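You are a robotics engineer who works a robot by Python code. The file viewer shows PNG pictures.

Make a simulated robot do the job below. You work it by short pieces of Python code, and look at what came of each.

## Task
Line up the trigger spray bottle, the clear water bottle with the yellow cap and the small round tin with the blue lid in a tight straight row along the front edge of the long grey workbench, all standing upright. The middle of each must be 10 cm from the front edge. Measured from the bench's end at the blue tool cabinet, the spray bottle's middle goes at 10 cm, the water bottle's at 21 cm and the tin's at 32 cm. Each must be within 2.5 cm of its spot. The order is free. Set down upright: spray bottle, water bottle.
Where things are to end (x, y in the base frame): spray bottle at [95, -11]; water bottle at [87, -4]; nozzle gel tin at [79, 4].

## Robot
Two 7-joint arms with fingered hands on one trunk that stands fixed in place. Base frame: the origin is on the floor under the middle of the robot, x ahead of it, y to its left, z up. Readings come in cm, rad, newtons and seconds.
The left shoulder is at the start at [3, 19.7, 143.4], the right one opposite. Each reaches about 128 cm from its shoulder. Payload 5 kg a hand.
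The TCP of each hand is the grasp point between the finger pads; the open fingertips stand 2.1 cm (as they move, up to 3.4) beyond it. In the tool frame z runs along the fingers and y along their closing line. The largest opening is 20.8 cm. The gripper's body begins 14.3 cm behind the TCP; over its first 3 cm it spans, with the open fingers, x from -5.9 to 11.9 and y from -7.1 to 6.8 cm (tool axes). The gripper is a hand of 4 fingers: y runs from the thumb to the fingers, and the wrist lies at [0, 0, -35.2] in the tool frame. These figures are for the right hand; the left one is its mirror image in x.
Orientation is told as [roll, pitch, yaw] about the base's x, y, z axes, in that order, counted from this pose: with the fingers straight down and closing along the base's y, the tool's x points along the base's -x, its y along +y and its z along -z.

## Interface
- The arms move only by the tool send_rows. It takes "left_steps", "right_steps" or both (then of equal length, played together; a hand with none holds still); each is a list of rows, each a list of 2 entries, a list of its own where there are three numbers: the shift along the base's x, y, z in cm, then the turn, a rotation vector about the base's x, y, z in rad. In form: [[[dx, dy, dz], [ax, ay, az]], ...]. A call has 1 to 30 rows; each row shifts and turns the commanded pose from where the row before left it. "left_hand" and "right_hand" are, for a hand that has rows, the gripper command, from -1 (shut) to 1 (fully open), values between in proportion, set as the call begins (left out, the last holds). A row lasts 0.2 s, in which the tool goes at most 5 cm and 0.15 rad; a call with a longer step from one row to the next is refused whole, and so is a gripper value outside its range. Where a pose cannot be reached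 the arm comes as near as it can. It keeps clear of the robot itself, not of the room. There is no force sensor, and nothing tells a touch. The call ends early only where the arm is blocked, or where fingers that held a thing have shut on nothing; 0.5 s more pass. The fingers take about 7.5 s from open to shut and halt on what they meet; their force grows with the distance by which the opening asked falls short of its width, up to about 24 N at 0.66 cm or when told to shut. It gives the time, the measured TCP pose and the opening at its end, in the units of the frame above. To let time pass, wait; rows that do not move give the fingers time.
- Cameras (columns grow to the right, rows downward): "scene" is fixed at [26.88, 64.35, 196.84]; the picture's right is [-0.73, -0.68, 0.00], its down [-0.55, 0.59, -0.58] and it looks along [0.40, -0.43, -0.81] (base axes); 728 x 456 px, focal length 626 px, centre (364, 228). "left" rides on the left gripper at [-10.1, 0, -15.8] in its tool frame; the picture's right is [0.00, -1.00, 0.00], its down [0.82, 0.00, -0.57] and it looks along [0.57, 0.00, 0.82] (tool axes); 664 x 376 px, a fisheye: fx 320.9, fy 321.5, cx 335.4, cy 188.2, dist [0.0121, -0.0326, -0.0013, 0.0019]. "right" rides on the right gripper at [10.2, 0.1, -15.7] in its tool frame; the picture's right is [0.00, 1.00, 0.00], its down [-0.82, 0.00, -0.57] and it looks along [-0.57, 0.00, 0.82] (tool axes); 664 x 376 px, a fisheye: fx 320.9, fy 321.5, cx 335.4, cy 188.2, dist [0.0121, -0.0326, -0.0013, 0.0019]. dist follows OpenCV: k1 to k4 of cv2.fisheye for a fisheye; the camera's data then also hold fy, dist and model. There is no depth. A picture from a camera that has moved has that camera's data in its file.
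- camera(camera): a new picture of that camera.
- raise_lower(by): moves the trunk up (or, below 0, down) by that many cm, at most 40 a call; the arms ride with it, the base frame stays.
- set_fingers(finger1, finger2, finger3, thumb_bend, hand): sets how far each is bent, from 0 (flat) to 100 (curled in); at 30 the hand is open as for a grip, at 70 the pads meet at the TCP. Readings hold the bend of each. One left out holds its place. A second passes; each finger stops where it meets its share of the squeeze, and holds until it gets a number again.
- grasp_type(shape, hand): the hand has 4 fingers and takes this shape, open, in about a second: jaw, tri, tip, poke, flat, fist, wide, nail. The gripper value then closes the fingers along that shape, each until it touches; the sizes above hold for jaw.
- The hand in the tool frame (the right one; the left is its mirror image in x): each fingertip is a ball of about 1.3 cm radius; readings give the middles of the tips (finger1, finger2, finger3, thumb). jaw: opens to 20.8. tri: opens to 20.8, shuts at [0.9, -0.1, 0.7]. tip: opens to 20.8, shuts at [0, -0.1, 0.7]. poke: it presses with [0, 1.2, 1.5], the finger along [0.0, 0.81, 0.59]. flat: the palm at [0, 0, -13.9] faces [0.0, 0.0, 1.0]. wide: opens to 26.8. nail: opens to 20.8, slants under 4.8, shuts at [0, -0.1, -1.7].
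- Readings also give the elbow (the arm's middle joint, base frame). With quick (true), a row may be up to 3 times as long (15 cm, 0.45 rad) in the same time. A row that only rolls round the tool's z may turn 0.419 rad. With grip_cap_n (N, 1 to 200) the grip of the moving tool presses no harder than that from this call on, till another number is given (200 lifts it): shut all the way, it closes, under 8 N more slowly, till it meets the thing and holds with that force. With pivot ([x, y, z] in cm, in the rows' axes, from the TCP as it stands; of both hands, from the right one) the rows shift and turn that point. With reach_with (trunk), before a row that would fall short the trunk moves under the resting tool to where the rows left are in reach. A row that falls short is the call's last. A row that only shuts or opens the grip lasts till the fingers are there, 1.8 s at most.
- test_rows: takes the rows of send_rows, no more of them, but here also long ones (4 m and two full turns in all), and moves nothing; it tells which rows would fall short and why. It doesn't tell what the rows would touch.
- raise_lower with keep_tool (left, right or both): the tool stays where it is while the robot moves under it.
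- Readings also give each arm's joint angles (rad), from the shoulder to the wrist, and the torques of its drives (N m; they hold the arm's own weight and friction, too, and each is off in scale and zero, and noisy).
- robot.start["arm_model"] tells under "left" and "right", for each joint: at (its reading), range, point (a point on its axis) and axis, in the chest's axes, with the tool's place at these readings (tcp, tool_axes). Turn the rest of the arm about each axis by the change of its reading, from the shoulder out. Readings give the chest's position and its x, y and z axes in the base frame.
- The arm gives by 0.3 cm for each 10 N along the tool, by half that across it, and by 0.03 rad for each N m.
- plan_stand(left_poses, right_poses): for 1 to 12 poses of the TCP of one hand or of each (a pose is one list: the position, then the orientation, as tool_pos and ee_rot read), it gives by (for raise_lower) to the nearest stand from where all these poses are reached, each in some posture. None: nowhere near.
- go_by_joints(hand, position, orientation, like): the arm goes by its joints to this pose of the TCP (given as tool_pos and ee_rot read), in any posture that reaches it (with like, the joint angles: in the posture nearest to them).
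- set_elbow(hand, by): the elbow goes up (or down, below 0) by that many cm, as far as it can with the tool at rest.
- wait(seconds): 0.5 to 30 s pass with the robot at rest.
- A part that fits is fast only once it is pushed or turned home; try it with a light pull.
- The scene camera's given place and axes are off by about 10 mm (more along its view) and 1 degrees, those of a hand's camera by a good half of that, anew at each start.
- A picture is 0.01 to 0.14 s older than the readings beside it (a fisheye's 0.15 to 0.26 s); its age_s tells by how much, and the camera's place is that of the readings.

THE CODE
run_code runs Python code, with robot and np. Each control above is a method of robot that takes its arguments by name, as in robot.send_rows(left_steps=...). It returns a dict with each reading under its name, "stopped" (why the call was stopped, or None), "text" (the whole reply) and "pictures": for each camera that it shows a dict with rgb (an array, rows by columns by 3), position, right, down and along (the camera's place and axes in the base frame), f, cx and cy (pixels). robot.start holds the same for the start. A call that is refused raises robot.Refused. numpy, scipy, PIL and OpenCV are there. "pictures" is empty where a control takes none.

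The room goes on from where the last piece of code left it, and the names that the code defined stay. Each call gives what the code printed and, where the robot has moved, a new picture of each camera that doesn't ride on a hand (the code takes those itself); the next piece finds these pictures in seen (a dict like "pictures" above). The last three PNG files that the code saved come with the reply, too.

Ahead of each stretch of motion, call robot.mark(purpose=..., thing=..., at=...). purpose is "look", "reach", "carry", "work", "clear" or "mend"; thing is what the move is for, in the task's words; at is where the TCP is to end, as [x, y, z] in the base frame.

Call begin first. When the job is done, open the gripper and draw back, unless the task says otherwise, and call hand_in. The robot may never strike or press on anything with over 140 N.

Request:
begin()

```text
The code runs in /workdir/runs/start0.
clock: 0.0
left_tool_pos: [71.54, 44.25, 121.13]
left_ee_rot: [-0.002, 0.003, 0.0]
left_width: 20.78
left_shape: jaw
left_bend: [30.0, 30.0, 30.0, 30.0]
left_fingertips: [[-3.7, 11.66, 0.81], [0.03, 11.67, 0.82], [3.68, 11.68, 0.81], [-0.04, -12.04, 0.6]]
left_joint angles: [0.159, 0.571, -0.154, 1.494, -0.3, 0.998, 1.438]
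left_joint torques: [-15.19, -43.15, 4.77, -18.47, -0.75, -0.11, 0.14]
left_elbow: [31.84, 37.56, 177.29]
right_tool_pos: [77.84, -20.22, 113.35]
right_ee_rot: [0.001, 0.002, 0.0]
right_width: 20.77
right_shape: jaw
right_bend: [30.0, 30.0, 30.0, 30.0]
right_fingertips: [[3.73, 11.54, 0.9], [-0.01, 11.57, 0.84], [-3.69, 11.57, 0.83], [-0.07, -11.9, 0.64]]
right_joint angles: [0.028, 0.799, 0.073, 1.461, -0.503, 0.951, -1.239]
right_joint torques: [-18.01, -50.82, 14.02, -15.53, 0.02, 0.86, -0.25]
right_elbow: [40.29, -30.79, 171.28]
trunk travel left (down, up): [-28.6, 20.4]
chest position: [0.6, 0.13, 143.23]
chest axes: [[1.0, 0.0, -0.0046], [0.0, 1.0, -0.0008], [0.0046, 0.0008, 1.0]]
at 0 s; pictures: scene
```

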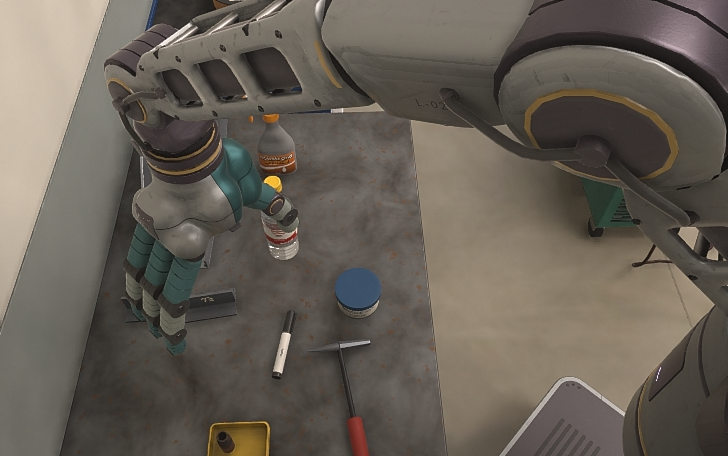

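```python
from PIL import Image
import json
print({k:(v if k not in('pictures',) else None) for k,v in robot.start.items()})
P={}
for c in ['scene','left','right']:
    r=robot.camera(camera=c)
    p=r['pictures'][c]; P[c]=p
    print(c,{k:v for k,v in p.items() if k!='rgb'})
    im=Image.fromarray(p['rgb']); im=im.resize((im.width*2,im.height*2),Image.LANCZOS); im.save(f'{c}0.png')
```

```text
{'stopped': None, 'text': 'clock: 0.0\nleft_tool_pos: [71.54, 44.25, 121.13]\nleft_ee_rot: [-0.002, 0.003, 0.0]\nleft_width: 20.78\nleft_shape: jaw\nleft_bend: [30.0, 30.0, 30.0, 30.0]\nleft_fingertips: [[-3.7, 11.66, 0.81], [0.03, 11.67, 0.82], [3.68, 11.68, 0.81], [-0.04, -12.04, 0.6]]\nleft_joint angles: [0.159, 0.571, -0.154, 1.494, -0.3, 0.998, 1.438]\nleft_joint torques: [-15.19, -43.15, 4.77, -18.47, -0.75, -0.11, 0.14]\nleft_elbow: [31.84, 37.56, 177.29]\nright_tool_pos: [77.84, -20.22, 113.35]\nright_ee_rot: [0.001, 0.002, 0.0]\nright_width: 20.77\nright_shape: jaw\nright_bend: [30.0, 30.0, 30.0, 30.0]\nright_fingertips: [[3.73, 11.54, 0.9], [-0.01, 11.57, 0.84], [-3.69, 11.57, 0.83], [-0.07, -11.9, 0.64]]\nright_joint angles: [0.028, 0.799, 0.073, 1.461, -0.503, 0.951, -1.239]\nright_joint torques: [-18.01, -50.82, 14.02, -15.53, 0.02, 0.86, -0.25]\nright_elbow: [40.29, -30.79, 171.28]\ntrunk travel left (down, up): [-28.6, 20.4]\nchest position: [0.6, 0.13, 143.23]\nchest axes: [[1.0, 0.0, -0.0046], [0.0, 1.0, -0.0008], [0.0046, 0.0008, 1.0]]', 'clock': 0.0, 'left_tool_pos': [71.54, 44.25, 121.13], 'left_ee_rot': [-0.002, 0.003, 0.0], 'left_width': 20.78, 'left_shape': 'jaw', 'left_bend': [30.0, 30.0, 30.0, 30.0], 'left_fingertips': [[-3.7, 11.66, 0.81], [0.03, 11.67, 0.82], [3.68, 11.68, 0.81], [-0.04, -12.04, 0.6]], 'left_joint angles': [0.159, 0.571, -0.154, 1.494,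 -0.3, 0.998, 1.438], 'left_joint torques': [-15.19, -43.15, 4.77, -18.47, -0.75, -0.11, 0.14], 'left_elbow': [31.84, 37.56, 177.29], 'right_tool_pos': [77.84, -20.22, 113.35], 'right_ee_rot': [0.001, 0.002, 0.0], 'right_width': 20.77, 'right_shape': 'jaw', 'right_bend': [30.0, 30.0, 30.0, 30.0], 'right_fingertips': [[3.73, 11.54, 0.9], [-0.01, 11.57, 0.84], [-3.69, 11.57, 0.83], [-0.07, -11.9, 0.64]], 'right_joint angles': [0.028, 0.799, 0.073, 1.461, -0.503, 0.951, -1.239], 'right_joint torques': [-18.01, -50.82, 14.02, -15.53, 0.02, 0.86, -0.25], 'right_elbow': [40.29, -30.79, 171.28], 'trunk travel left (down, up)': [-28.6, 20.4], 'chest position': [0.6, 0.13, 143.23], 'chest axes': [[1.0, 0.0, -0.0046], [0.0, 1.0, -0.0008], [0.0046, 0.0008, 1.0]], 'pictures': None, 'arm_model': {'left': {'at': [0.159, 0.57142, -0.15394, 1.49418, -0.3002, 0.99798, 1.4385], 'range': [[-2.25147, 2.25147], [-1.46608, 2.05949], [-2.56563, 2.56563], [0.03491, 2.56563], [-2.86234, 2.86234], [-2.00713, 2.00713], [-3.00197, 3.00197]], 'point': [[2.42, 13.48, -16.53], [2.34, 19.57, 0.2], [9.96, 24.86, 11.16], [31.17, 37.55, 34.16], [45.02, 40.67, 30.08], [70.16, 44.01, 14.01], [70.22, 44.02, 7.01]], 'axis': [[-0.0043, 0.3421, 0.9397], [-0.1569, 0.9278, -0.3385], [-0.5305, -0.3683, -0.7635], [-0.2828, 0.926, -0.2502], [-0.8374, -0.1111, 0.5351], [-0.1318, 0.9913, -0.0004], [-0.0081, -0.0007, 1.0]], 'slides': [False, False, False, False, False, False, False], 'tcp': [70.45, 44.04, -21.21], 'tool_axes': [[-1.0, 0.0001, -0.0081], [0.0001, 1.0, 0.0007], [0.0081, 0.0007, -1.0]]}, 'right': {'at': [0.02862, 0.79919, 0.07313, 1.46049, -0.50196, 0.9512, -1.23953], 'range': [[-2.25147, 2.25147], [-1.46608, 2.05949], [-2.56563, 2.56563], [0.03491, 2.56563], [-2.86234, 2.86234], [-2.00713, 2.00713], [-3.00197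, 3.00197]], 'point': [[2.42, -13.69, -16.55], [2.34, -19.8, 0.17], [12.58, -23.52, 9.51], [39.5, -30.92, 28.51], [53.17, -28.42, 23.49], [76.42, -20.45, 6.25], [76.48, -20.44, -0.75]], 'axis': [[0.0043, 0.3437, -0.9391], [0.0271, 0.9387, 0.3436], [0.7136, -0.2589, 0.651], [-0.0242, 0.9195, 0.3922], [0.7745, 0.2653, -0.5743], [-0.3254, 0.9456, -0.0019], [0.0081, 0.0008, -1.0]], 'slides': [False, False, False, False, False, False, False], 'tcp': [76.71, -20.42, -28.97], 'tool_axes': [[-1.0, -0.0001, -0.0081], [-0.0001, 1.0, 0.0008], [0.0081, 0.0008, -1.0]]}}}
scene {'position': array([ 26.88,  64.35, 196.84]), 'right': array([-0.7302, -0.6832,  0.    ]), 'down': array([-0.5546,  0.5927, -0.5841]), 'along': array([ 0.3991, -0.4265, -0.8117]), 'f': 626.4, 'cx': 364.0, 'cy': 228.0, 'age_s': 0.043}
left {'position': array([ 81.62,  44.28, 136.69]), 'right': array([ 0.004 , -1.    ,  0.0017]), 'down': array([-0.82  , -0.0023,  0.5723]), 'along': array([-0.5722, -0.0037, -0.82  ]), 'f': 320.9, 'cx': 335.4, 'cy': 188.2, 'fy': 321.5, 'dist': array([ 0.0121, -0.0326, -0.0013,  0.0019]), 'model': 'fisheye', 'age_s': 0.178}
right {'position': array([ 67.81, -20.13, 129.24]), 'right': array([ 0.0052,  1.    , -0.0018]), 'down': array([ 0.8201, -0.0033,  0.5722]), 'along': array([ 0.5722, -0.0044, -0.8201]), 'f': 320.9, 'cx': 335.4, 'cy': 188.2, 'fy': 321.5, 'dist': array([ 0.0121, -0.0326, -0.0013,  0.0019]), 'model': 'fisheye', 'age_s': 0.258}
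at 0 s; pictures: scene0.png, left0.png, right0.png
```

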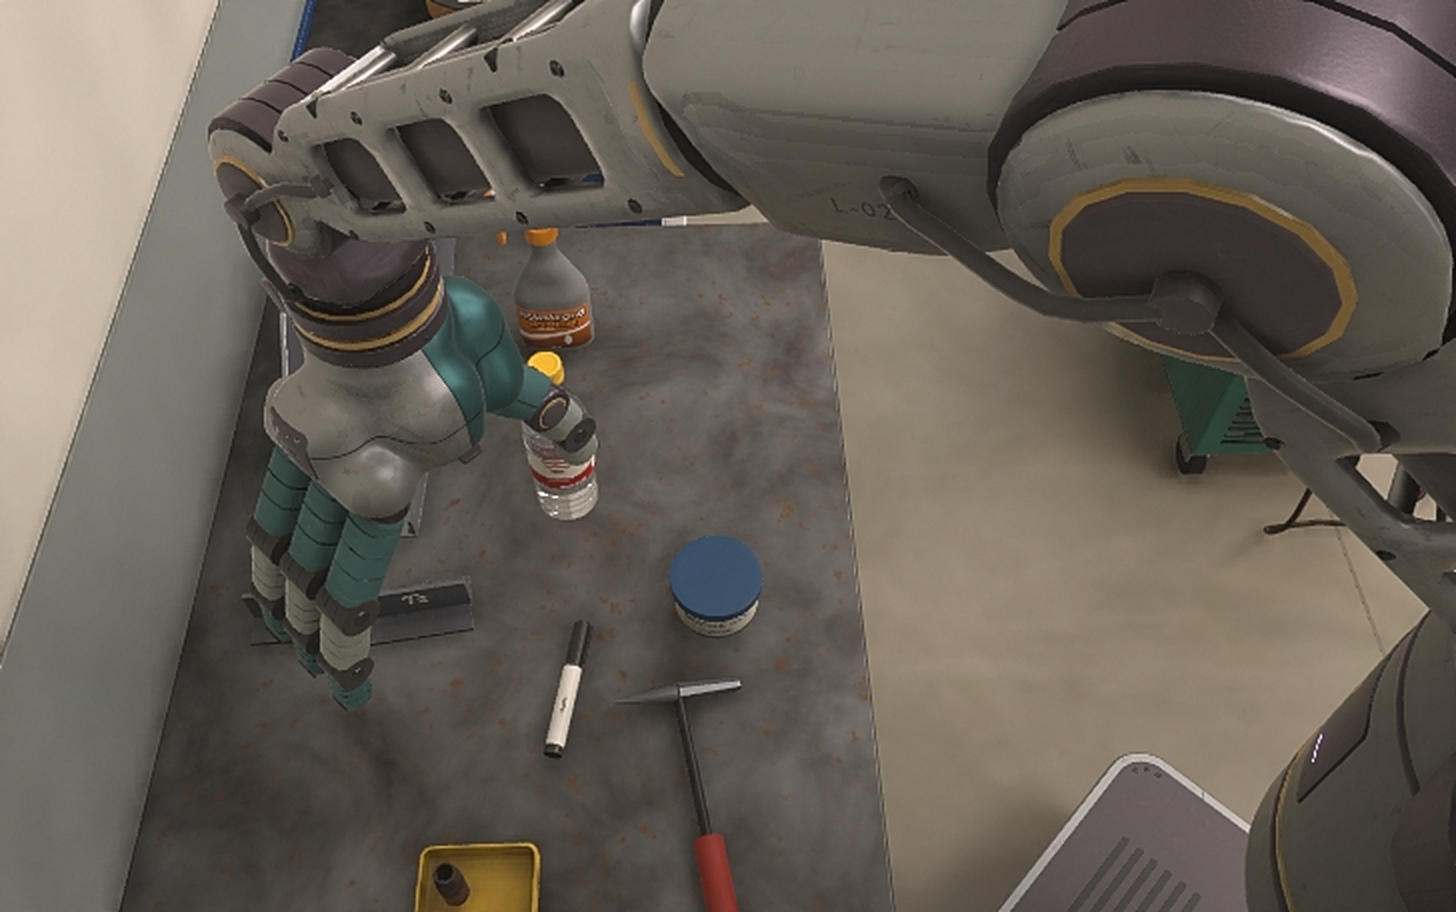

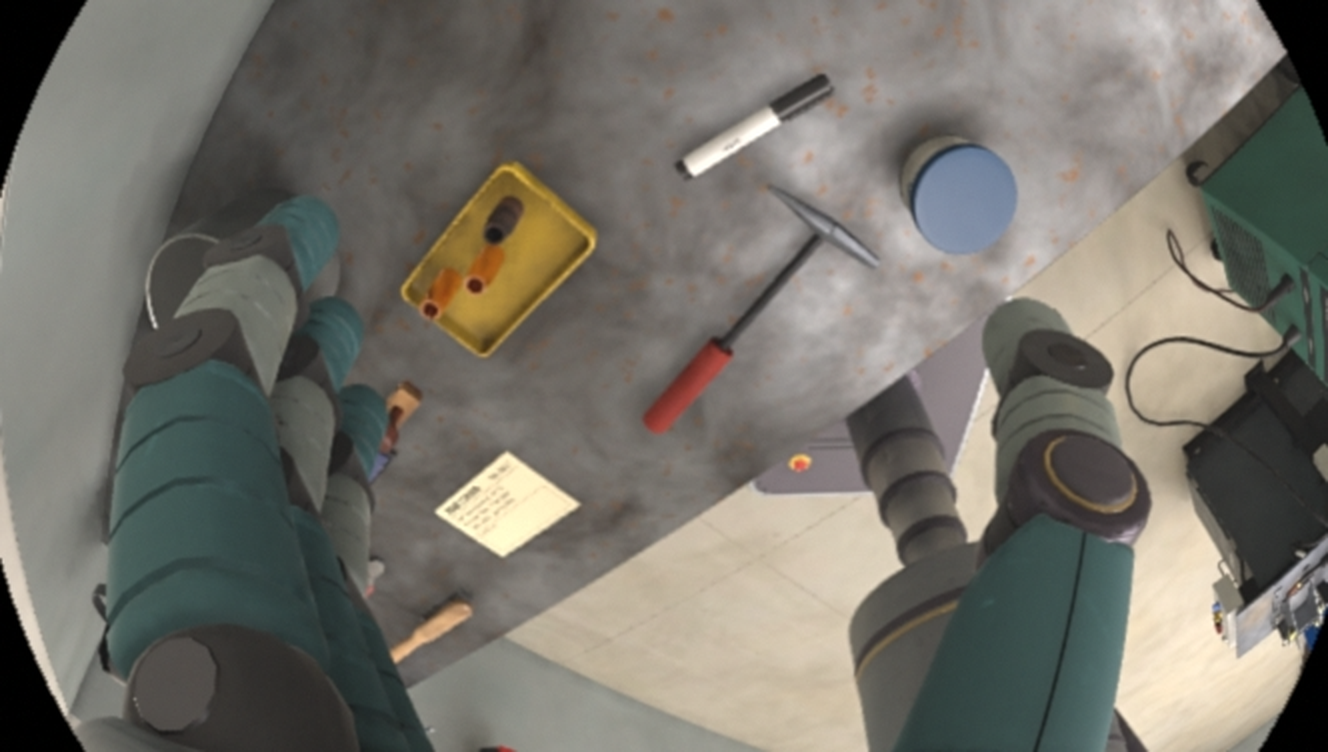

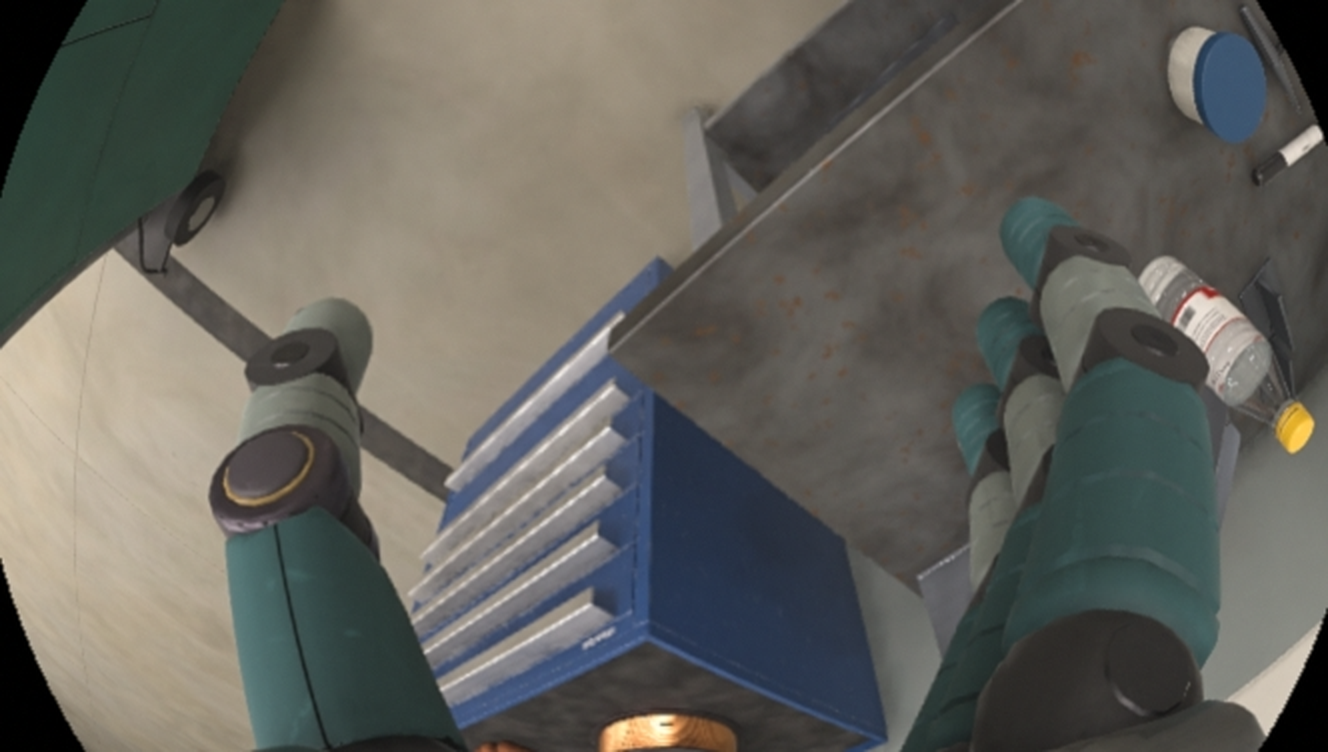

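```python
import cv2
from scipy.spatial.transform import Rotation as Rot
def ray(p,u,v):
    if p.get('model')=='fisheye':
        K=np.array([[p['f'],0,p['cx']],[0,p['fy'],p['cy']],[0,0,1.]])
        xd=(u-p['cx'])/p['f']; yd=(v-p['cy'])/p['fy']; td=np.hypot(xd,yd); t=td
        k=p['dist']
        for i in range(30):
            f=t*(1+k[0]*t**2+k[1]*t**4+k[2]*t**6+k[3]*t**8)-td
            df=1+3*k[0]*t**2+5*k[1]*t**4+7*k[2]*t**6+9*k[3]*t**8
            t-=f/df
        s=np.sin(t)/max(td,1e-9)
        d=xd*s*p['right']+yd*s*p['down']+np.cos(t)*p['along']
    else:
        d=(u-p['cx'])/p['f']*p['right']+(v-p['cy'])/p['f']*p['down']+p['along']
    return np.array(p['position'],float),d/np.linalg.norm(d)
def proj(p,X):
    d=np.array(X,float)-p['position']; x,y,z=d@p['right'],d@p['down'],d@p['along']
    if p.get('model')=='fisheye':
        r=np.hypot(x,y); t=np.arctan2(r,z); k=p['dist']
        td=t*(1+k[0]*t**2+k[1]*t**4+k[2]*t**6+k[3]*t**8)
        return np.array([p['cx']+p['f']*td*x/max(r,1e-9),p['cy']+p['fy']*td*y/max(r,1e-9)])
    return np.array([p['cx']+p['f']*x/z,p['cy']+p['f']*y/z])
def tri(obs):
    A=np.zeros((3,3));b=np.zeros(3)
    rs=[ray(*o) for o in obs]
    for o,d in rs:
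        M=np.eye(3)-np.outer(d,d);A+=M;b+=M@o
    X=np.linalg.solve(A,b)
    return X.round(2),[round(float(np.linalg.norm(np.cross(X-o,d))),2) for o,d in rs]
def onz(p,u,v,z):
    o,d=ray(p,u,v); return (o+d*(z-o[2])/d[2]).round(2)
def crop(p,box,s,name):
    im=Image.fromarray(p['rgb']).crop(box); im=im.resize((im.width*s,im.height*s),Image.BICUBIC); im.save(name)
S,L,R=P['scene'],P['left'],P['right']
h=lambda p,u,v:(p,(u+.5)/2-.5,(v+.5)/2-.5)
print('tin lid',tri([h(S,716,576),h(L,965,198),h(R,1232,87)]))
print('tin lid LR',tri([h(L,965,198),h(R,1232,87)]))
print('cap',tri([h(S,544,362),h(R,1298,430)]))
print('marker black end',tri([h(S,583,624),h(L,829,82),h(R,1257,178)]))
print('marker white end',tri([h(S,552,753),h(L,681,171)]))
print('hammer tip',tri([h(S,614,702),h(L,768,186)]))
print('hammer tip2',tri([h(S,741,684),h(L,877,264),h(R,1245,8)]))
print('tray corner',tri([h(S,538,846),h(L,597,236)]))
crop(S,(220,90,400,330),5,'a.png'); crop(R,(540,0,664,250),5,'b.png')
```

```text
tin lid (array([68.04, 21.34, 93.07]), [1.08, 0.67, 0.7])
tin lid LR (array([67.47, 21.55, 92.3 ]), [0.02, 0.02])
cap (array([ 87.85,  22.55, 109.33]), [1.27, 1.27])
marker black end (array([75.25, 32.21, 89.24]), [1.08, 0.53, 0.78])
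marker white end (array([68.09, 43.35, 91.31]), [0.1, 0.1])
hammer tip (array([67.27, 36.75, 92.16]), [0.41, 0.41])
hammer tip2 (array([60.27, 26.42, 89.18]), [0.75, 0.52, 0.54])
tray corner (array([62.86, 49.72, 91.09]), [0.1, 0.1])
at 0 s; pictures: a.png, b.png
```

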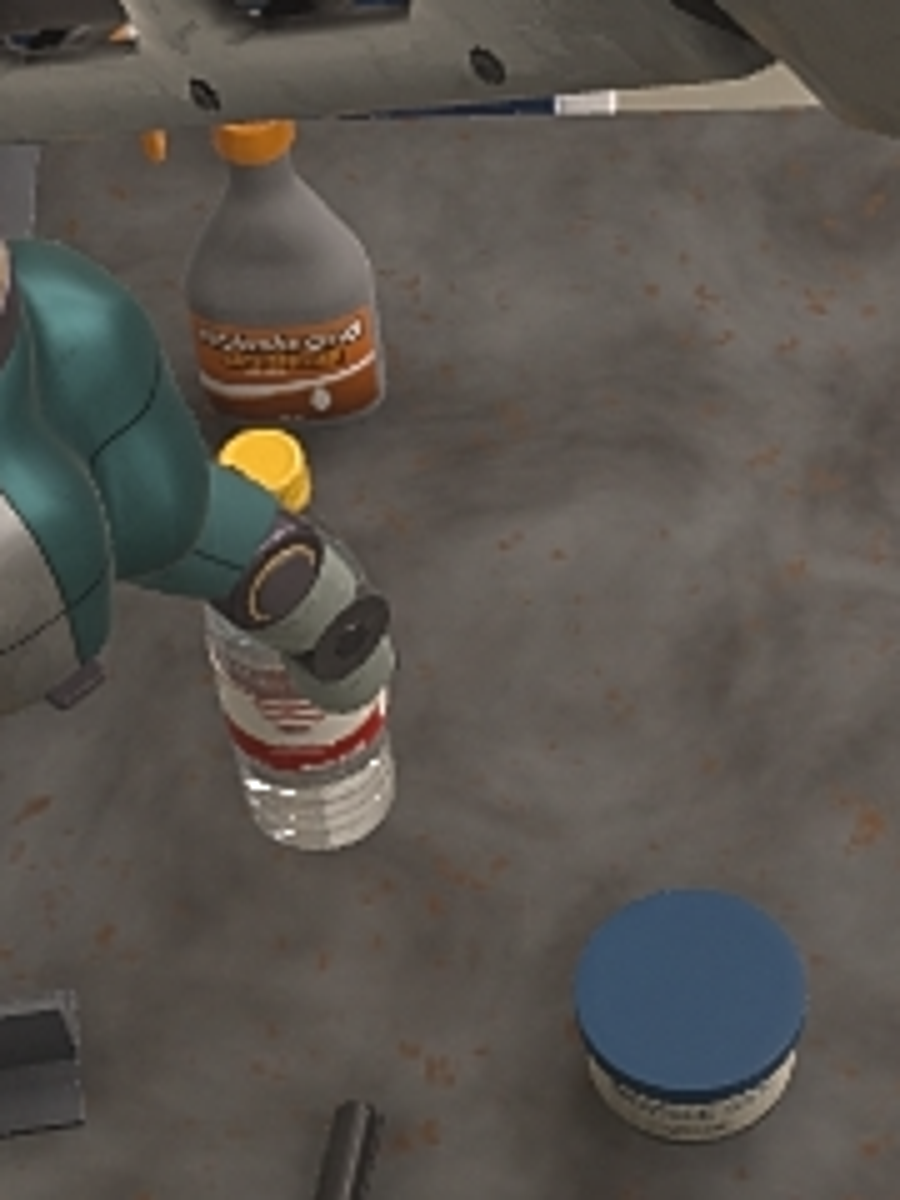

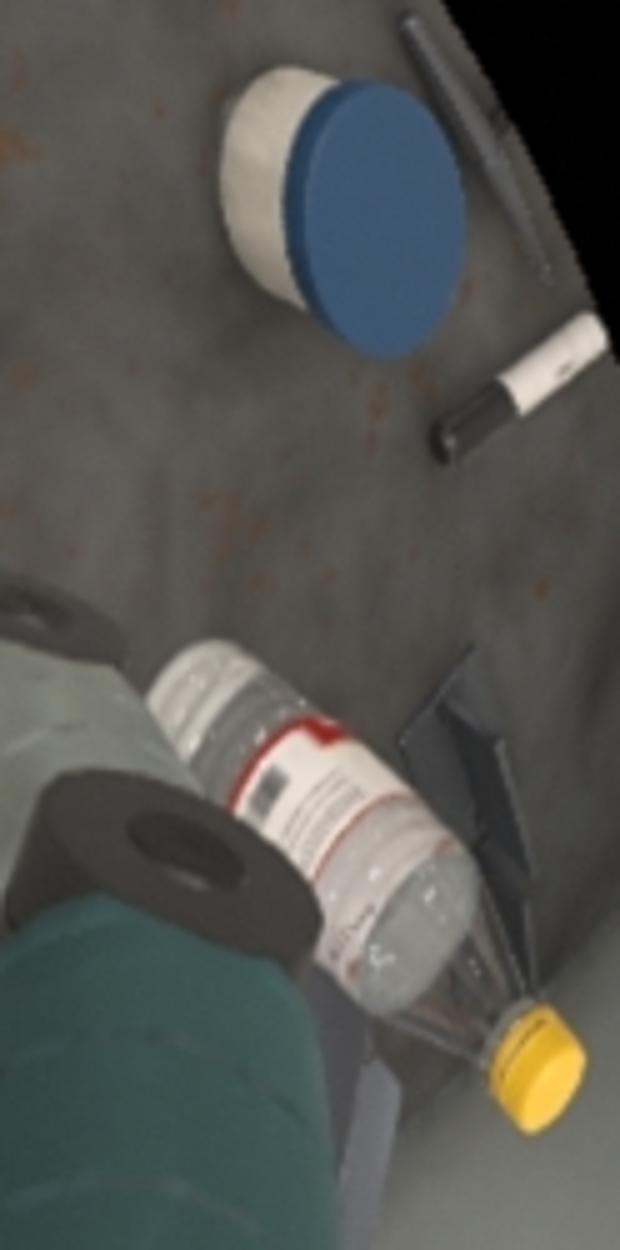

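```python
def projN(p,X):
    d=X-p['position']; x,y,z=d@p['right'],d@p['down'],d@p['along']
    if p.get('model')=='fisheye':
        r=np.maximum(np.hypot(x,y),1e-9); t=np.arctan2(r,z); k=p['dist']
        td=t*(1+k[0]*t**2+k[1]*t**4+k[2]*t**6+k[3]*t**8)
        return np.stack([p['cx']+p['f']*td*x/r,p['cy']+p['fy']*td*y/r],-1)
    return np.stack([p['cx']+p['f']*x/z,p['cy']+p['f']*y/z],-1)
def top(p,z,x0=45,x1=125,y0=-30,y1=60,s=8,grid=True):
    xs=np.arange(x1,x0,-1/s); ys=np.arange(y1,y0,-1/s)
    X,Y=np.meshgrid(xs,ys,indexing='ij')
    uv=projN(p,np.stack([X,Y,np.full_like(X,z)],-1)).astype(np.float32)
    im=cv2.remap(p['rgb'],uv[...,0],uv[...,1],cv2.INTER_CUBIC)
    if grid:
        for x in range(int(np.ceil(x0/10)*10),x1,10):
            r=int((x1-x)*s); cv2.line(im,(0,r),(im.shape[1],r),(0,200,0),1); cv2.putText(im,str(x),(2,r-2),0,.4,(255,255,0))
        for y in range(int(np.ceil(y0/10)*10),y1,10):
            c=int((y1-y)*s); cv2.line(im,(c,0),(c,im.shape[0]),(0,200,0),1); cv2.putText(im,str(y),(c+2,12),0,.4,(255,255,0))
    return im
for n,p in P.items(): Image.fromarray(top(p,87,s=10)).save(f't_{n}.png')
```

```text
at 0 s; pictures: t_scene.png, t_left.png, t_right.png
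```

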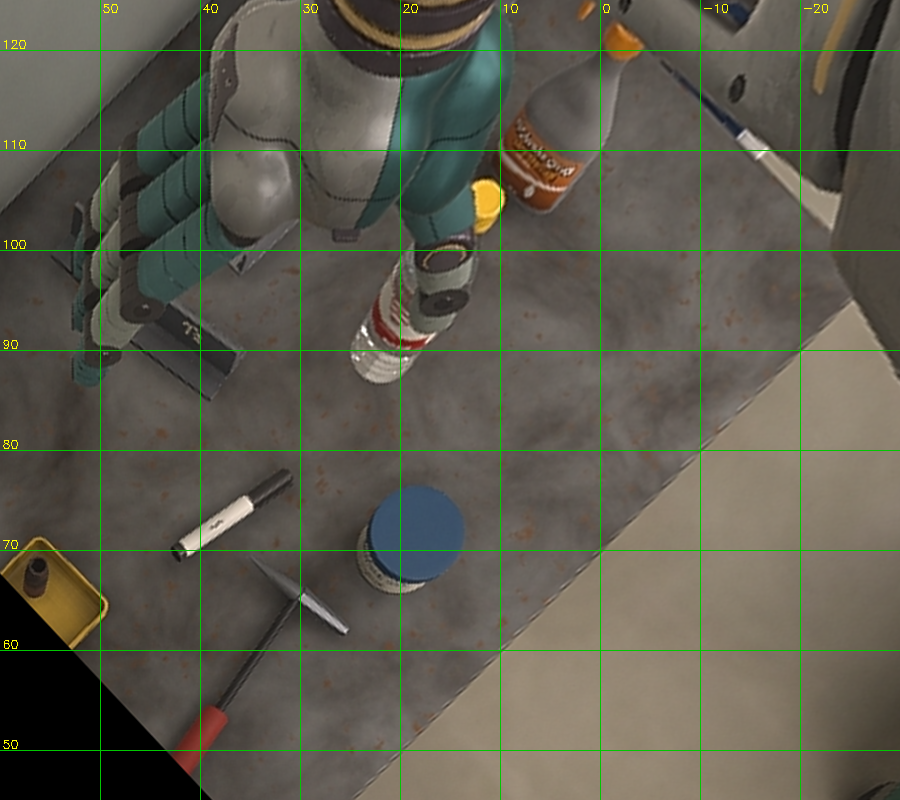

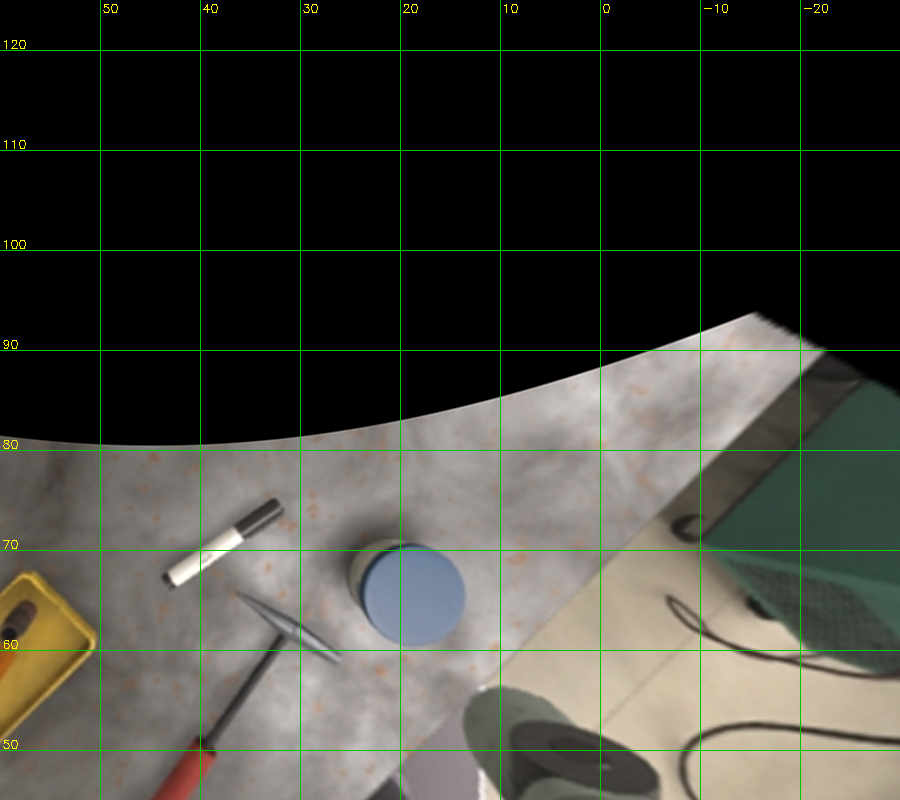

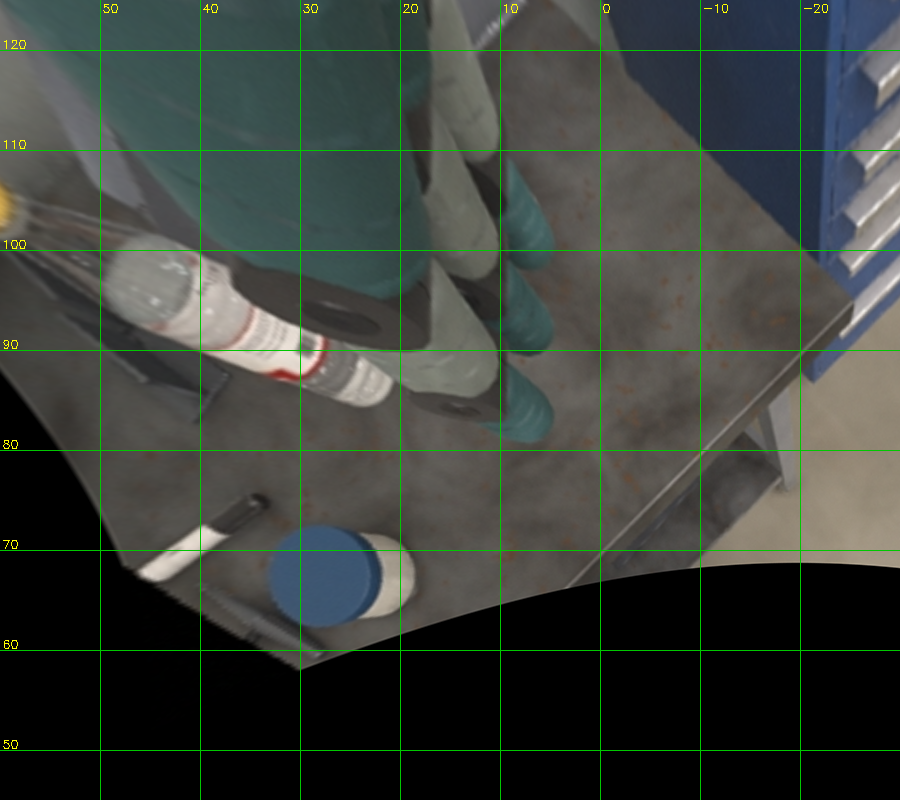

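```python
def rust(im):
    f=im.astype(np.float32)+5; a=(f[...,0]-f[...,2])/(f.sum(-1)/3)
    return cv2.GaussianBlur(a,(0,0),2)-cv2.GaussianBlur(a,(0,0),10)
T={n:top(p,87.5,s=10,grid=False) for n,p in P.items()}
RU={n:rust(t) for n,t in T.items()}
def match(a,b,x,y,w=35,m=45):
    r,c=int((125-x)*10),int((60-y)*10)
    t=RU[a][r-w:r+w+1,c-w:c+w+1]; s=RU[b][r-w-m:r+w+m+1,c-w-m:c+w+m+1]
    res=cv2.matchTemplate(s,t,cv2.TM_CCOEFF_NORMED); _,mx,_,l=cv2.minMaxLoc(res)
    return mx,x-(l[1]-m)/10,y-(l[0]-m)/10
pts=[(72,8),(77.5,27.5),(82,44),(79,-3),(90,-11),(94,-17),(93,-8),(62,19),(58,18),(56,28),(82,24),(83,8),(86,-6),(80,10),(97,-7),(104,-5),(110,-4),(80,33),(75,45),(90,0)]
M=[]
for x,y in pts:
    o=[('scene',proj(S,[x,y,87.5]))]; txt=''
    for b in ['left','right']:
        mx,xx,yy=match('scene',b,x,y,w=28)
        txt+=f' {b} {mx:.2f} {xx-x:.1f} {yy-y:.1f}'
        if mx>.66:o.append((b,proj(P[b],[xx,yy,87.5])))
    print(x,y,txt); M.append(((x,y),o))
```

```text
72 8  left 0.99 -2.2 0.8 right 0.99 -2.0 1.1
77.5 27.5  left 0.98 -2.1 0.8 right 0.47 -2.3 0.6
82 44  left 0.94 -2.1 0.7 right 0.90 -2.1 0.3
79 -3  left 0.98 -2.2 0.6 right 0.97 -2.2 1.3
90 -11  left 0.96 -2.2 0.4 right 0.97 -2.4 1.5
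94 -17  left 0.47 -4.1 -1.0 right 0.95 -2.5 1.6
93 -8  left 0.62 -2.2 0.5 right 0.97 -2.4 1.4
62 19  left 0.69 -2.0 0.9 right 0.53 2.4 -3.5
58 18  left 0.89 -2.1 0.8 right 0.65 -4.5 0.1
56 28  left 0.97 -1.9 0.8 right 0.37 2.0 2.5
82 24  left 0.94 -2.2 0.8 right 0.94 -2.2 0.8
83 8  left 0.94 -2.2 0.7 right 0.43 -2.4 1.1
86 -6  left 0.97 -2.2 0.5 right 0.96 -2.3 1.4
80 10  left 0.95 -2.2 0.7 right 0.63 -2.2 1.1
97 -7  left 1.00 3.1 -0.7 right 0.97 -2.5 1.4
104 -5  left 0.02 -4.3 -4.5 right 0.75 -2.6 1.3
110 -4  left 0.00 4.5 4.5 right 0.54 -2.9 1.2
80 33  left 0.83 -2.1 0.8 right 0.81 -2.1 0.5
75 45  left 0.97 -2.0 0.7 right 0.77 -2.0 0.2
90 0  left 0.60 -2.1 0.7 right 0.68 -2.4 1.1
at 0 s; pictures: none, as the robot has not moved
```

```python
from scipy.optimize import least_squares
def corr(p,c):
    q=dict(p); A=np.stack([p['right'],p['down'],p['along']],1)
    q['position']=p['position']+A@c[:3]; B=A@Rot.from_rotvec(c[3:]).as_matrix()
    q['right'],q['down'],q['along']=B[:,0],B[:,1],B[:,2]; return q
MM=[]
for (x,y),o in M:
    o=[k for k in o if not (k[0]=='left' and (x,y)==(97,-7))]
    if len(o)>1: MM.append(((x,y),o))
names=['scene','left','right']
corner_obs=[('right',np.array(h(R,609,349)[1:]))]
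def res(v):
    C={n:corr(P[n],v[6*i:6*i+6]) for i,n in enumerate(names)}; z=v[18]
    r=[v[0:3]/np.array([.6,.6,1.2]),v[3:6]/.01,v[6:9]/.35,v[9:12]/.006,v[12:15]/.35,v[15:18]/.006]
    for i,(_,o) in enumerate(MM):
        X=[v[19+2*i],v[20+2*i],z]
        for n,uv in o: r.append((proj(C[n],X)-uv)/.5)
    return np.concatenate(r)
v0=np.r_[np.zeros(18),87.5,np.array([m[0] for m in MM]).ravel()]
sol=least_squares(res,v0,loss='soft_l1'); v=sol.x
cov=np.linalg.inv(sol.jac.T@sol.jac)
print(v[:18].reshape(3,6).round(4),v[18],np.sqrt(cov[18,18]),sol.cost)
CC={n:v[6*i:6*i+6] for i,n in enumerate(names)}; ZT=v[18]
S,L,R=[corr(P[n],CC[n]) for n in names]
print('corner',onz(*h(R,609,349),ZT))
print('edge',[onz(*h(S,*uv),ZT) for uv in [(821,243),(855,560),(890,905)]])
print('tin lid',tri([h(S,716,576),h(L,965,198),h(R,1232,87)]))
c5=lambda p,box,u,v:(p,box[0]+(u+.5)/5-.5,box[1]+(v+.5)/5-.5)
bs,br=(220,90),(540,0)
print('cap',tri([c5(S,bs,262,458),c5(R,br,551,1087)]))
for nm,uv in dict(sprayfrontL=(215,412),sprayfront=(300,421),sprayR=(385,395),waterfront=(322,850),waterL=(243,790),waterR=(396,785),tinfront=(693,1138)).items(): print(nm,onz(*c5(S,bs,*uv),ZT))
for z in [102,104,106,108,110]: print(z,onz(*c5(S,bs,254,135),z),onz(*c5(S,bs,155,160),z))
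print('lid',onz(*c5(S,bs,576,990),93),onz(*c5(S,bs,806,985),93))
```

```text
[[ 7.9000e-02  1.2732e+00 -1.1870e-01 -5.5000e-03  3.7000e-03 -4.0000e-04]
 [ 1.2620e-01 -1.8850e-01  2.6700e-02 -3.5000e-03 -7.4000e-03 -5.8000e-03]
 [ 2.2600e-02  1.3680e-01 -2.0190e-01  4.0000e-04  3.9000e-03  1.5000e-03]] 87.62925588706995 0.5603977355174335 5.809228350088946
corner [ 94.33 -24.94  87.63]
edge [array([ 91.93, -22.48,  87.63]), array([60.49,  9.02, 87.63]), array([36.65, 33.15, 87.63])]
tin lid (array([67.5 , 21.98, 92.44]), [0.07, 0.1, 0.08])
cap (array([ 87.19,  23.37, 109.09]), [0.06, 0.06])
sprayfrontL [105.91  12.69  87.63]
sprayfront [102.7   10.42  87.63]
sprayR [101.02   6.72  87.63]
waterfront [85.03 25.41 87.63]
waterL [89.6  25.65 87.63]
waterR [85.14 21.13 87.63]
tinfront [64.87 24.6  87.63]
102 [105.64   8.28 102.  ] [107.57  12.11 102.  ]
104 [103.95   9.48 104.  ] [105.84  13.23 104.  ]
106 [102.26  10.69 106.  ] [104.11  14.36 106.  ]
108 [100.57  11.9  108.  ] [102.38  15.48 108.  ]
110 [ 98.88  13.1  110.  ] [100.65  16.61 110.  ]
lid [70.47 25.09 93.  ] [64.26 18.97 93.  ]
at 0 s; pictures: none, as the robot has not moved
```

```python
C0=np.array([94.5,-25.2]); ES=np.array([-1,1])/2**.5; ED=np.array([1,1])/2**.5
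sd=lambda X:np.array([(np.array(X[:2])-C0)@ES,(np.array(X[:2])-C0)@ED]).round(1)
def vtri(obs):
    A=[];b=[]
    for ob in obs:
        o,d=ray(*ob); n=np.array([-d[1],d[0]]);n/=np.linalg.norm(n);A.append(n);b.append(n@o[:2])
    return np.linalg.lstsq(np.array(A),np.array(b),rcond=None)[0]
def zat(ob,xy):
    o,d=ray(*ob); t=(np.array(xy[:2])-o[:2])@d[:2]/(d[:2]@d[:2]); return (o+t*d).round(2)
e=vtri([h(R,648,500),h(S,661,222)]); print('cab edge',e,sd(e)); tp=zat(h(R,645,642),e); print(tp,zat(h(R,660,258),e))
b=onz(*h(R,886,738),tp[2]); print(b,sd(b))
W=[87.2,23.4]
for nm,uv in dict(labelbot=(232,815),labelbot2=(343,722),labeltop=(322,950),level=(370,1012),level2=(470,860),neck=(487,1060),neck2=(540,1005)).items():
    X=zat(c5(R,br,*uv),W); print(nm,X[2]-ZT,np.linalg.norm(X[:2]-W))
R0=np.diag([-1.,1,-1])
def Rof(rpy): return Rot.from_euler('xyz',rpy).as_matrix()@R0
def rpyof(Rm): return Rot.from_matrix(Rm@R0.T).as_euler('xyz')
def side(head,tilt):
    a,t=np.radians([head,tilt]); z=np.array([np.cos(a)*np.cos(t),np.sin(a)*np.cos(t),-np.sin(t)]); y=np.array([np.sin(a),-np.cos(a),0]); return np.stack([np.cross(y,z),y,z],1)
cur={s:(np.array(robot.start[s+'_tool_pos']),Rof(robot.start[s+'_ee_rot'])) for s in['left','right']}
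def rows_from(poses,p0,Ra):
    rows=[]
    for p,Rm in poses:
        rows.append([(p-p0).tolist(),Rot.from_matrix(Rm@Ra.T).as_rotvec().tolist()]); p0,Ra=p,Rm
    return rows
def path(p0,Ra,pts,Rb,v=3.5,w=.13,rr=(0,1),rad=6,ramp=3):
    Q=[np.array(p0,float)]+[np.array(p,float) for p in pts]; D=[Q[0]]
    for i in range(1,len(Q)-1):
        a,b,c=Q[i-1:i+2]; la,lc=np.linalg.norm(a-b),np.linalg.norm(c-b)
        A=b+(a-b)*min(rad/la,.5); Cc=b+(c-b)*min(rad/lc,.5)
        D+=[(1-t)**2*A+2*t*(1-t)*b+t*t*Cc for t in np.linspace(0,1,12)]
    D=np.array(D+[Q[-1]]); s=np.r_[0,np.cumsum(np.linalg.norm(np.diff(D,axis=0),axis=1)+1e-9)]
    rv=Rot.from_matrix(Rb@Ra.T).as_rotvec()
    for n in range(1,80):
        k=np.arange(n); sp=np.minimum(1,np.minimum(k+1,n-k)/ramp); sp=sp/sp.sum()
        if sp.max()*s[-1]<=v and sp.max()*np.linalg.norm(rv)/(rr[1]-rr[0])<=w: break
    U=np.cumsum(sp)
    return [(np.array([np.interp(u*s[-1],s,D[:,j]) for j in range(3)]),Rot.from_rotvec(rv*np.clip((u-rr[0])/(rr[1]-rr[0]),0,1)).as_matrix()@Ra) for u in U]
Rg=side(52,25); G=np.array([104,9.5,ZT+7.5]); pre=G-20*Rg[:,2]; print(pre,sd(pre))
ps=path(*cur['right'],[pre],Rg,w=.14); print(len(ps))
full=ps+[(G,Rg),(G+[0,0,4],Rg),(np.array([94.75,-11.3,G[2]+4]),side(28,25)),(np.array([94.75,-11.3,G[2]]),side(28,25))]
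print(robot.test_rows(right_steps=rows_from(full,*cur['right'])))
```

```text
cab edge [120.4614897  -22.85638257] [-16.7  20. ]
[120.47 -22.71  97.19] [120.48 -22.29  12.74]
[149.08   8.26  97.19] [-14.9  62.3]
labelbot 4.490744112930059 1.771016657177455
labelbot2 6.470744112930049 3.4763918076074183
labeltop 11.24074411293006 2.768483339303303
level 14.310744112930053 2.9342119896149237
level2 14.080744112930049 2.9775325355065463
neck 18.930744112930057 1.0064790112068873
neck2 19.35074411293006 1.4261837188805735
[ 92.84042421  -4.78360565 103.58162112] [15.6 13.3]
20
{'stopped': None, 'text': 'every row is in reach\nright fingertips at the last pose, as now bent (base frame): [[102.0, -20.5, 98.3], [100.7, -21.2, 95.0], [99.3, -22.0, 91.6], [89.4, -0.6, 95.1]]', 'every row is in reach': '', 'right fingertips at the last pose, as now bent (base frame)': [[102.0, -20.5, 98.3], [100.7, -21.2, 95.0], [99.3, -22.0, 91.6], [89.4, -0.6, 95.1]], 'pictures': {}}
at 0 s; pictures: scene
```

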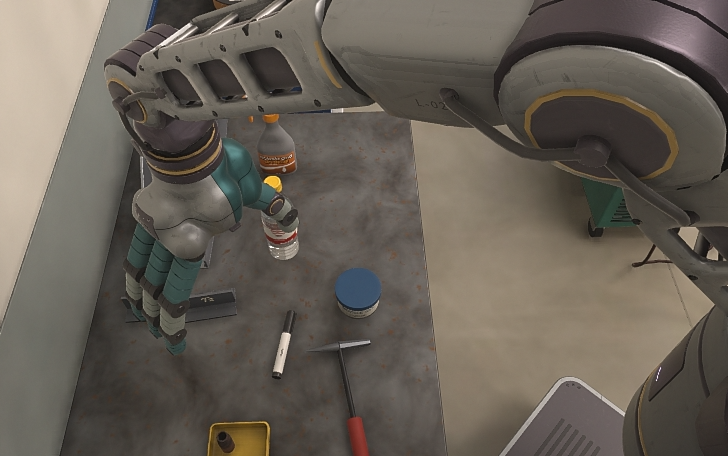

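```python
last={}
def gv(wd): return float(np.clip(wd/20.8*2-1,-1,1))
def go(right=None,left=None,rh=None,lh=None,**kw):
    a=dict(kw)
    if right: a['right_steps']=rows_from(right,*cur['right'])
    if left: a['left_steps']=rows_from(left,*cur['left'])
    if rh is not None:a['right_hand']=rh
    if lh is not None:a['left_hand']=lh
    r=robot.send_rows(**a); last.update(r)
    print('stopped',r['stopped'],'t',r.get('clock'))
    for s,ps in(('right',right),('left',left)):
        if ps:
            cur[s]=ps[-1] if r['stopped'] is None else (np.array(r[s+'_tool_pos']),Rof(r[s+'_ee_rot']))
            print(s,'aim',ps[-1][0].round(2),rpyof(ps[-1][1]).round(3))
            for k in['tool_pos','ee_rot','width','bend','fingertips','joint angles','elbow']: print('  ',k,r.get(s+'_'+k))
    if r['stopped']: print(r['text'])
    return r
def cam(n,name=None,s=2):
    p=corr(robot.camera(camera=n)['pictures'][n],CC[n])
    if name:
        im=Image.fromarray(p['rgb']); im.resize((im.width*s,im.height*s),Image.LANCZOS).save(name)
    return p
robot.mark(purpose='reach',thing='spray bottle',at=G.round(1).tolist())
go(right=ps,rh=gv(12))
R1=cam('right','r1.png'); S1=cam('scene','s1.png')
```

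```text
stopped None t 5.1
right aim [ 92.84  -4.78 103.58] [ 0.     1.134 -2.234]
   tool_pos [92.55, -4.77, 103.9]
   ee_rot [-0.006, 1.132, -2.236]
   width 11.96
   bend [47.0, 47.0, 47.0, 47.0]
   fingertips [[3.69, 7.32, 0.79], [0.05, 7.31, 0.78], [-3.75, 7.29, 0.74], [0.0, -7.53, 0.62]]
   joint angles [0.688, 1.281, 0.686, 1.463, 0.749, 0.274, -0.724]
   elbow [40.87, -49.23, 144.03]
at 5 s; pictures: scene, r1.png, s1.png
```

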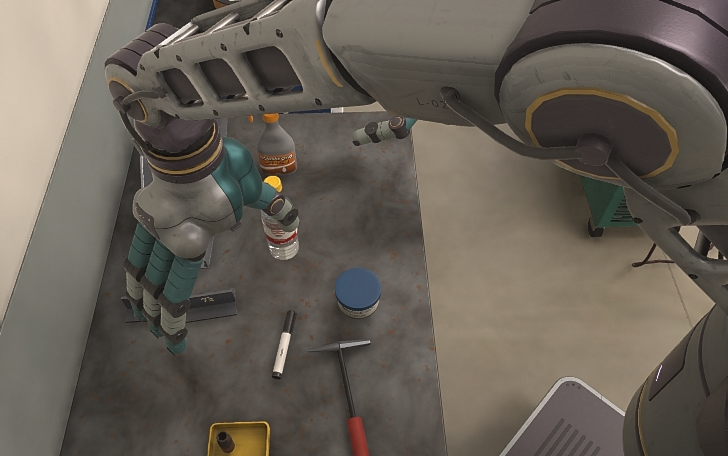

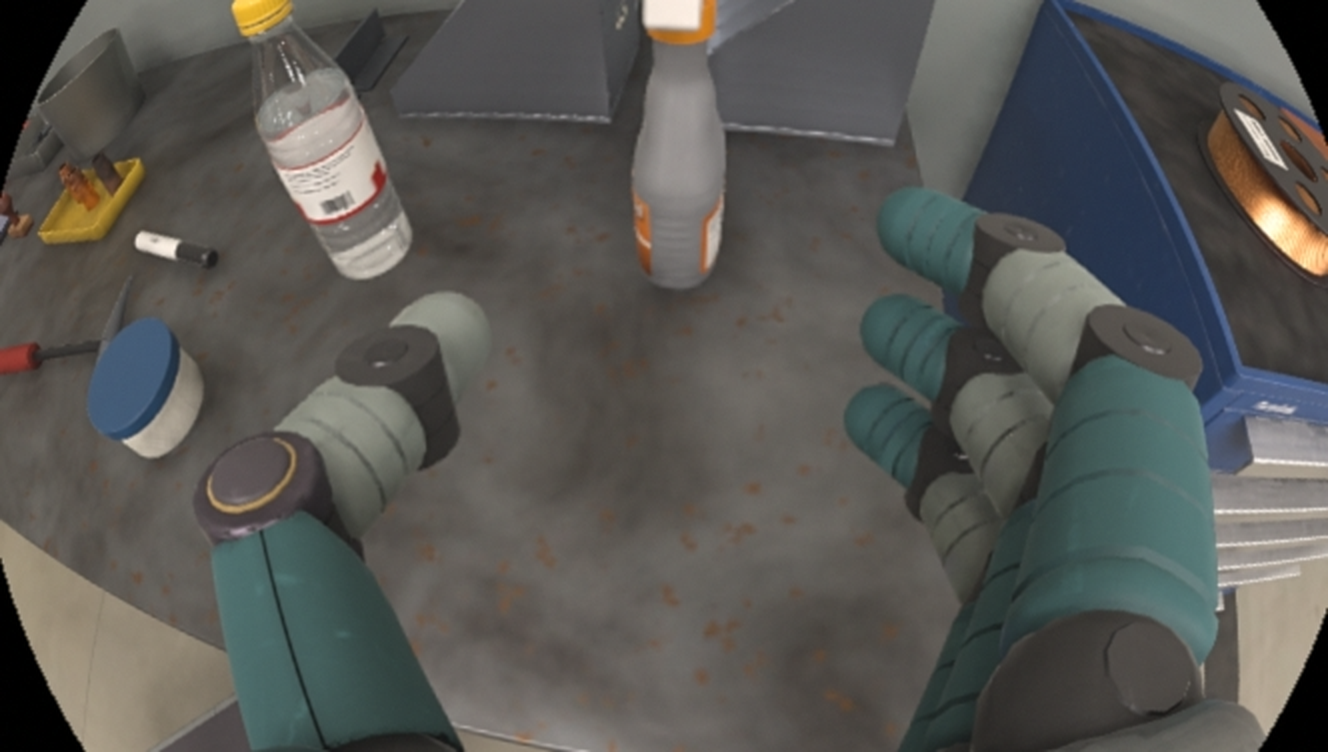

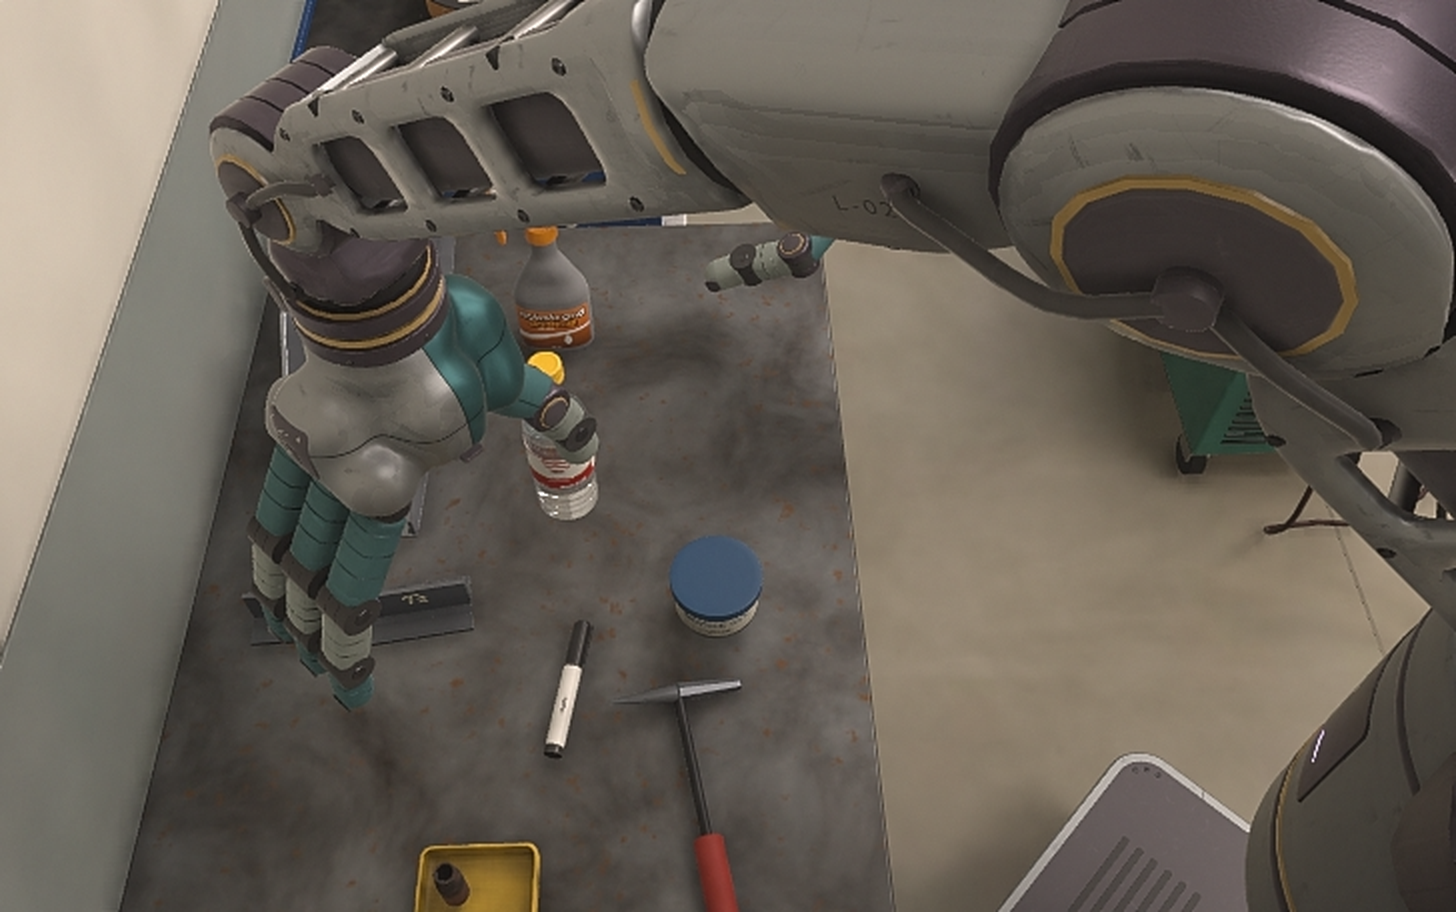

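```python
P['r1']=robot.camera(camera='right')['pictures']['right']
T['r1']=top(P['r1'],87.5,s=10,grid=False); RU['r1']=rust(T['r1'])
for (x,y),o in MM:
    mx,xx,yy=match('scene','r1',x,y,w=28)
    ok=mx>.75 and abs(xx-x+2.3)<1.2 and abs(yy-y-1.1)<1.2
    print(x,y,round(mx,2),round(xx-x,1),round(yy-y,1),ok)
    if ok:o.append(('r1',proj(P['r1'],[xx,yy,87.5])))
def res(v):
    C={n:corr(P[n],v[6*i:6*i+6]) for i,n in enumerate(names)}; C['r1']=corr(P['r1'],v[12:18]); z=v[18]
    r=[v[0:3]/np.array([.6,.6,1.2]),v[3:6]/.01,v[6:9]/.35,v[9:12]/.006,v[12:15]/.35,v[15:18]/.006]
    for i,(_,o) in enumerate(MM):
        X=[v[19+2*i],v[20+2*i],z]
        for n,uv in o: r.append((proj(C[n],X)-uv)/.8)
    return np.concatenate(r)
sol=least_squares(res,v,loss='soft_l1'); v=sol.x
cov=np.linalg.inv(sol.jac.T@sol.jac)
print(v[:18].reshape(3,6).round(4),v[18],np.sqrt(cov[18,18]),sol.cost)
CC={n:v[6*i:6*i+6] for i,n in enumerate(names)}; ZT=v[18]
S,L,R=[corr(P[n],CC[n]) for n in names]; R1=corr(P['r1'],CC['right'])
print('corner',onz(*h(R,609,349),ZT))
print('tin lid',tri([h(S,716,576),h(L,965,198),h(R,1232,87),h(R1,129,375)]))
print('cap',tri([c5(S,bs,262,458),c5(R,br,551,1087)]), vtri([h(R1,262,15),c5(R,br,540,1075),c5(S,bs,262,458)]))
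print('collar',vtri([h(R1,680,25),c5(S,bs,254,135)]))
print('near end',onz(*h(R1,679,289),ZT))
crop(R1,(280,0,400,160),6,'a.png')
```

```text
72 8 0.49 1.0 3.4 False
77.5 27.5 0.96 -1.8 2.0 True
82 44 0.88 -1.8 2.0 True
79 -3 0.46 4.0 1.7 False
90 -11 0.96 -2.0 2.1 True
94 -17 0.92 -2.0 2.2 True
93 -8 0.96 -2.0 2.1 True
62 19 0.6 -0.6 -0.7 False
58 18 0.88 -1.7 1.9 True
56 28 0.85 -1.8 1.9 True
82 24 0.96 -1.8 2.0 True
83 8 0.46 -0.6 3.5 False
86 -6 0.96 -1.9 2.1 True
80 10 0.47 -2.4 1.9 False
97 -7 0.97 -2.0 2.1 True
104 -5 0.4 -4.5 -0.1 False
80 33 0.82 -1.8 2.0 True
75 45 0.87 -1.8 2.0 True
90 0 0.9 -1.9 2.1 True
[[ 1.510e-02  6.450e-01 -4.800e-03 -7.800e-03  3.400e-03  6.000e-04]
 [ 1.108e-01 -2.837e-01 -6.380e-02 -1.200e-03 -4.500e-03 -3.400e-03]
 [ 8.130e-02  3.420e-01 -2.666e-01 -1.200e-03  1.700e-03  1.800e-03]] 87.85557730101705 0.38972956649227863 5.433872750423074
corner [ 94.52 -24.99  87.86]
tin lid (array([67.74, 21.88, 92.69]), [0.09, 0.15, 0.06, 0.07])
cap (array([ 87.39,  23.21, 109.32]), [0.1, 0.1]) [87.29176318 23.28515724]
collar [104.24578693   9.27876187]
near end [101.94   6.36  87.86]
at 5 s; pictures: a.png
```

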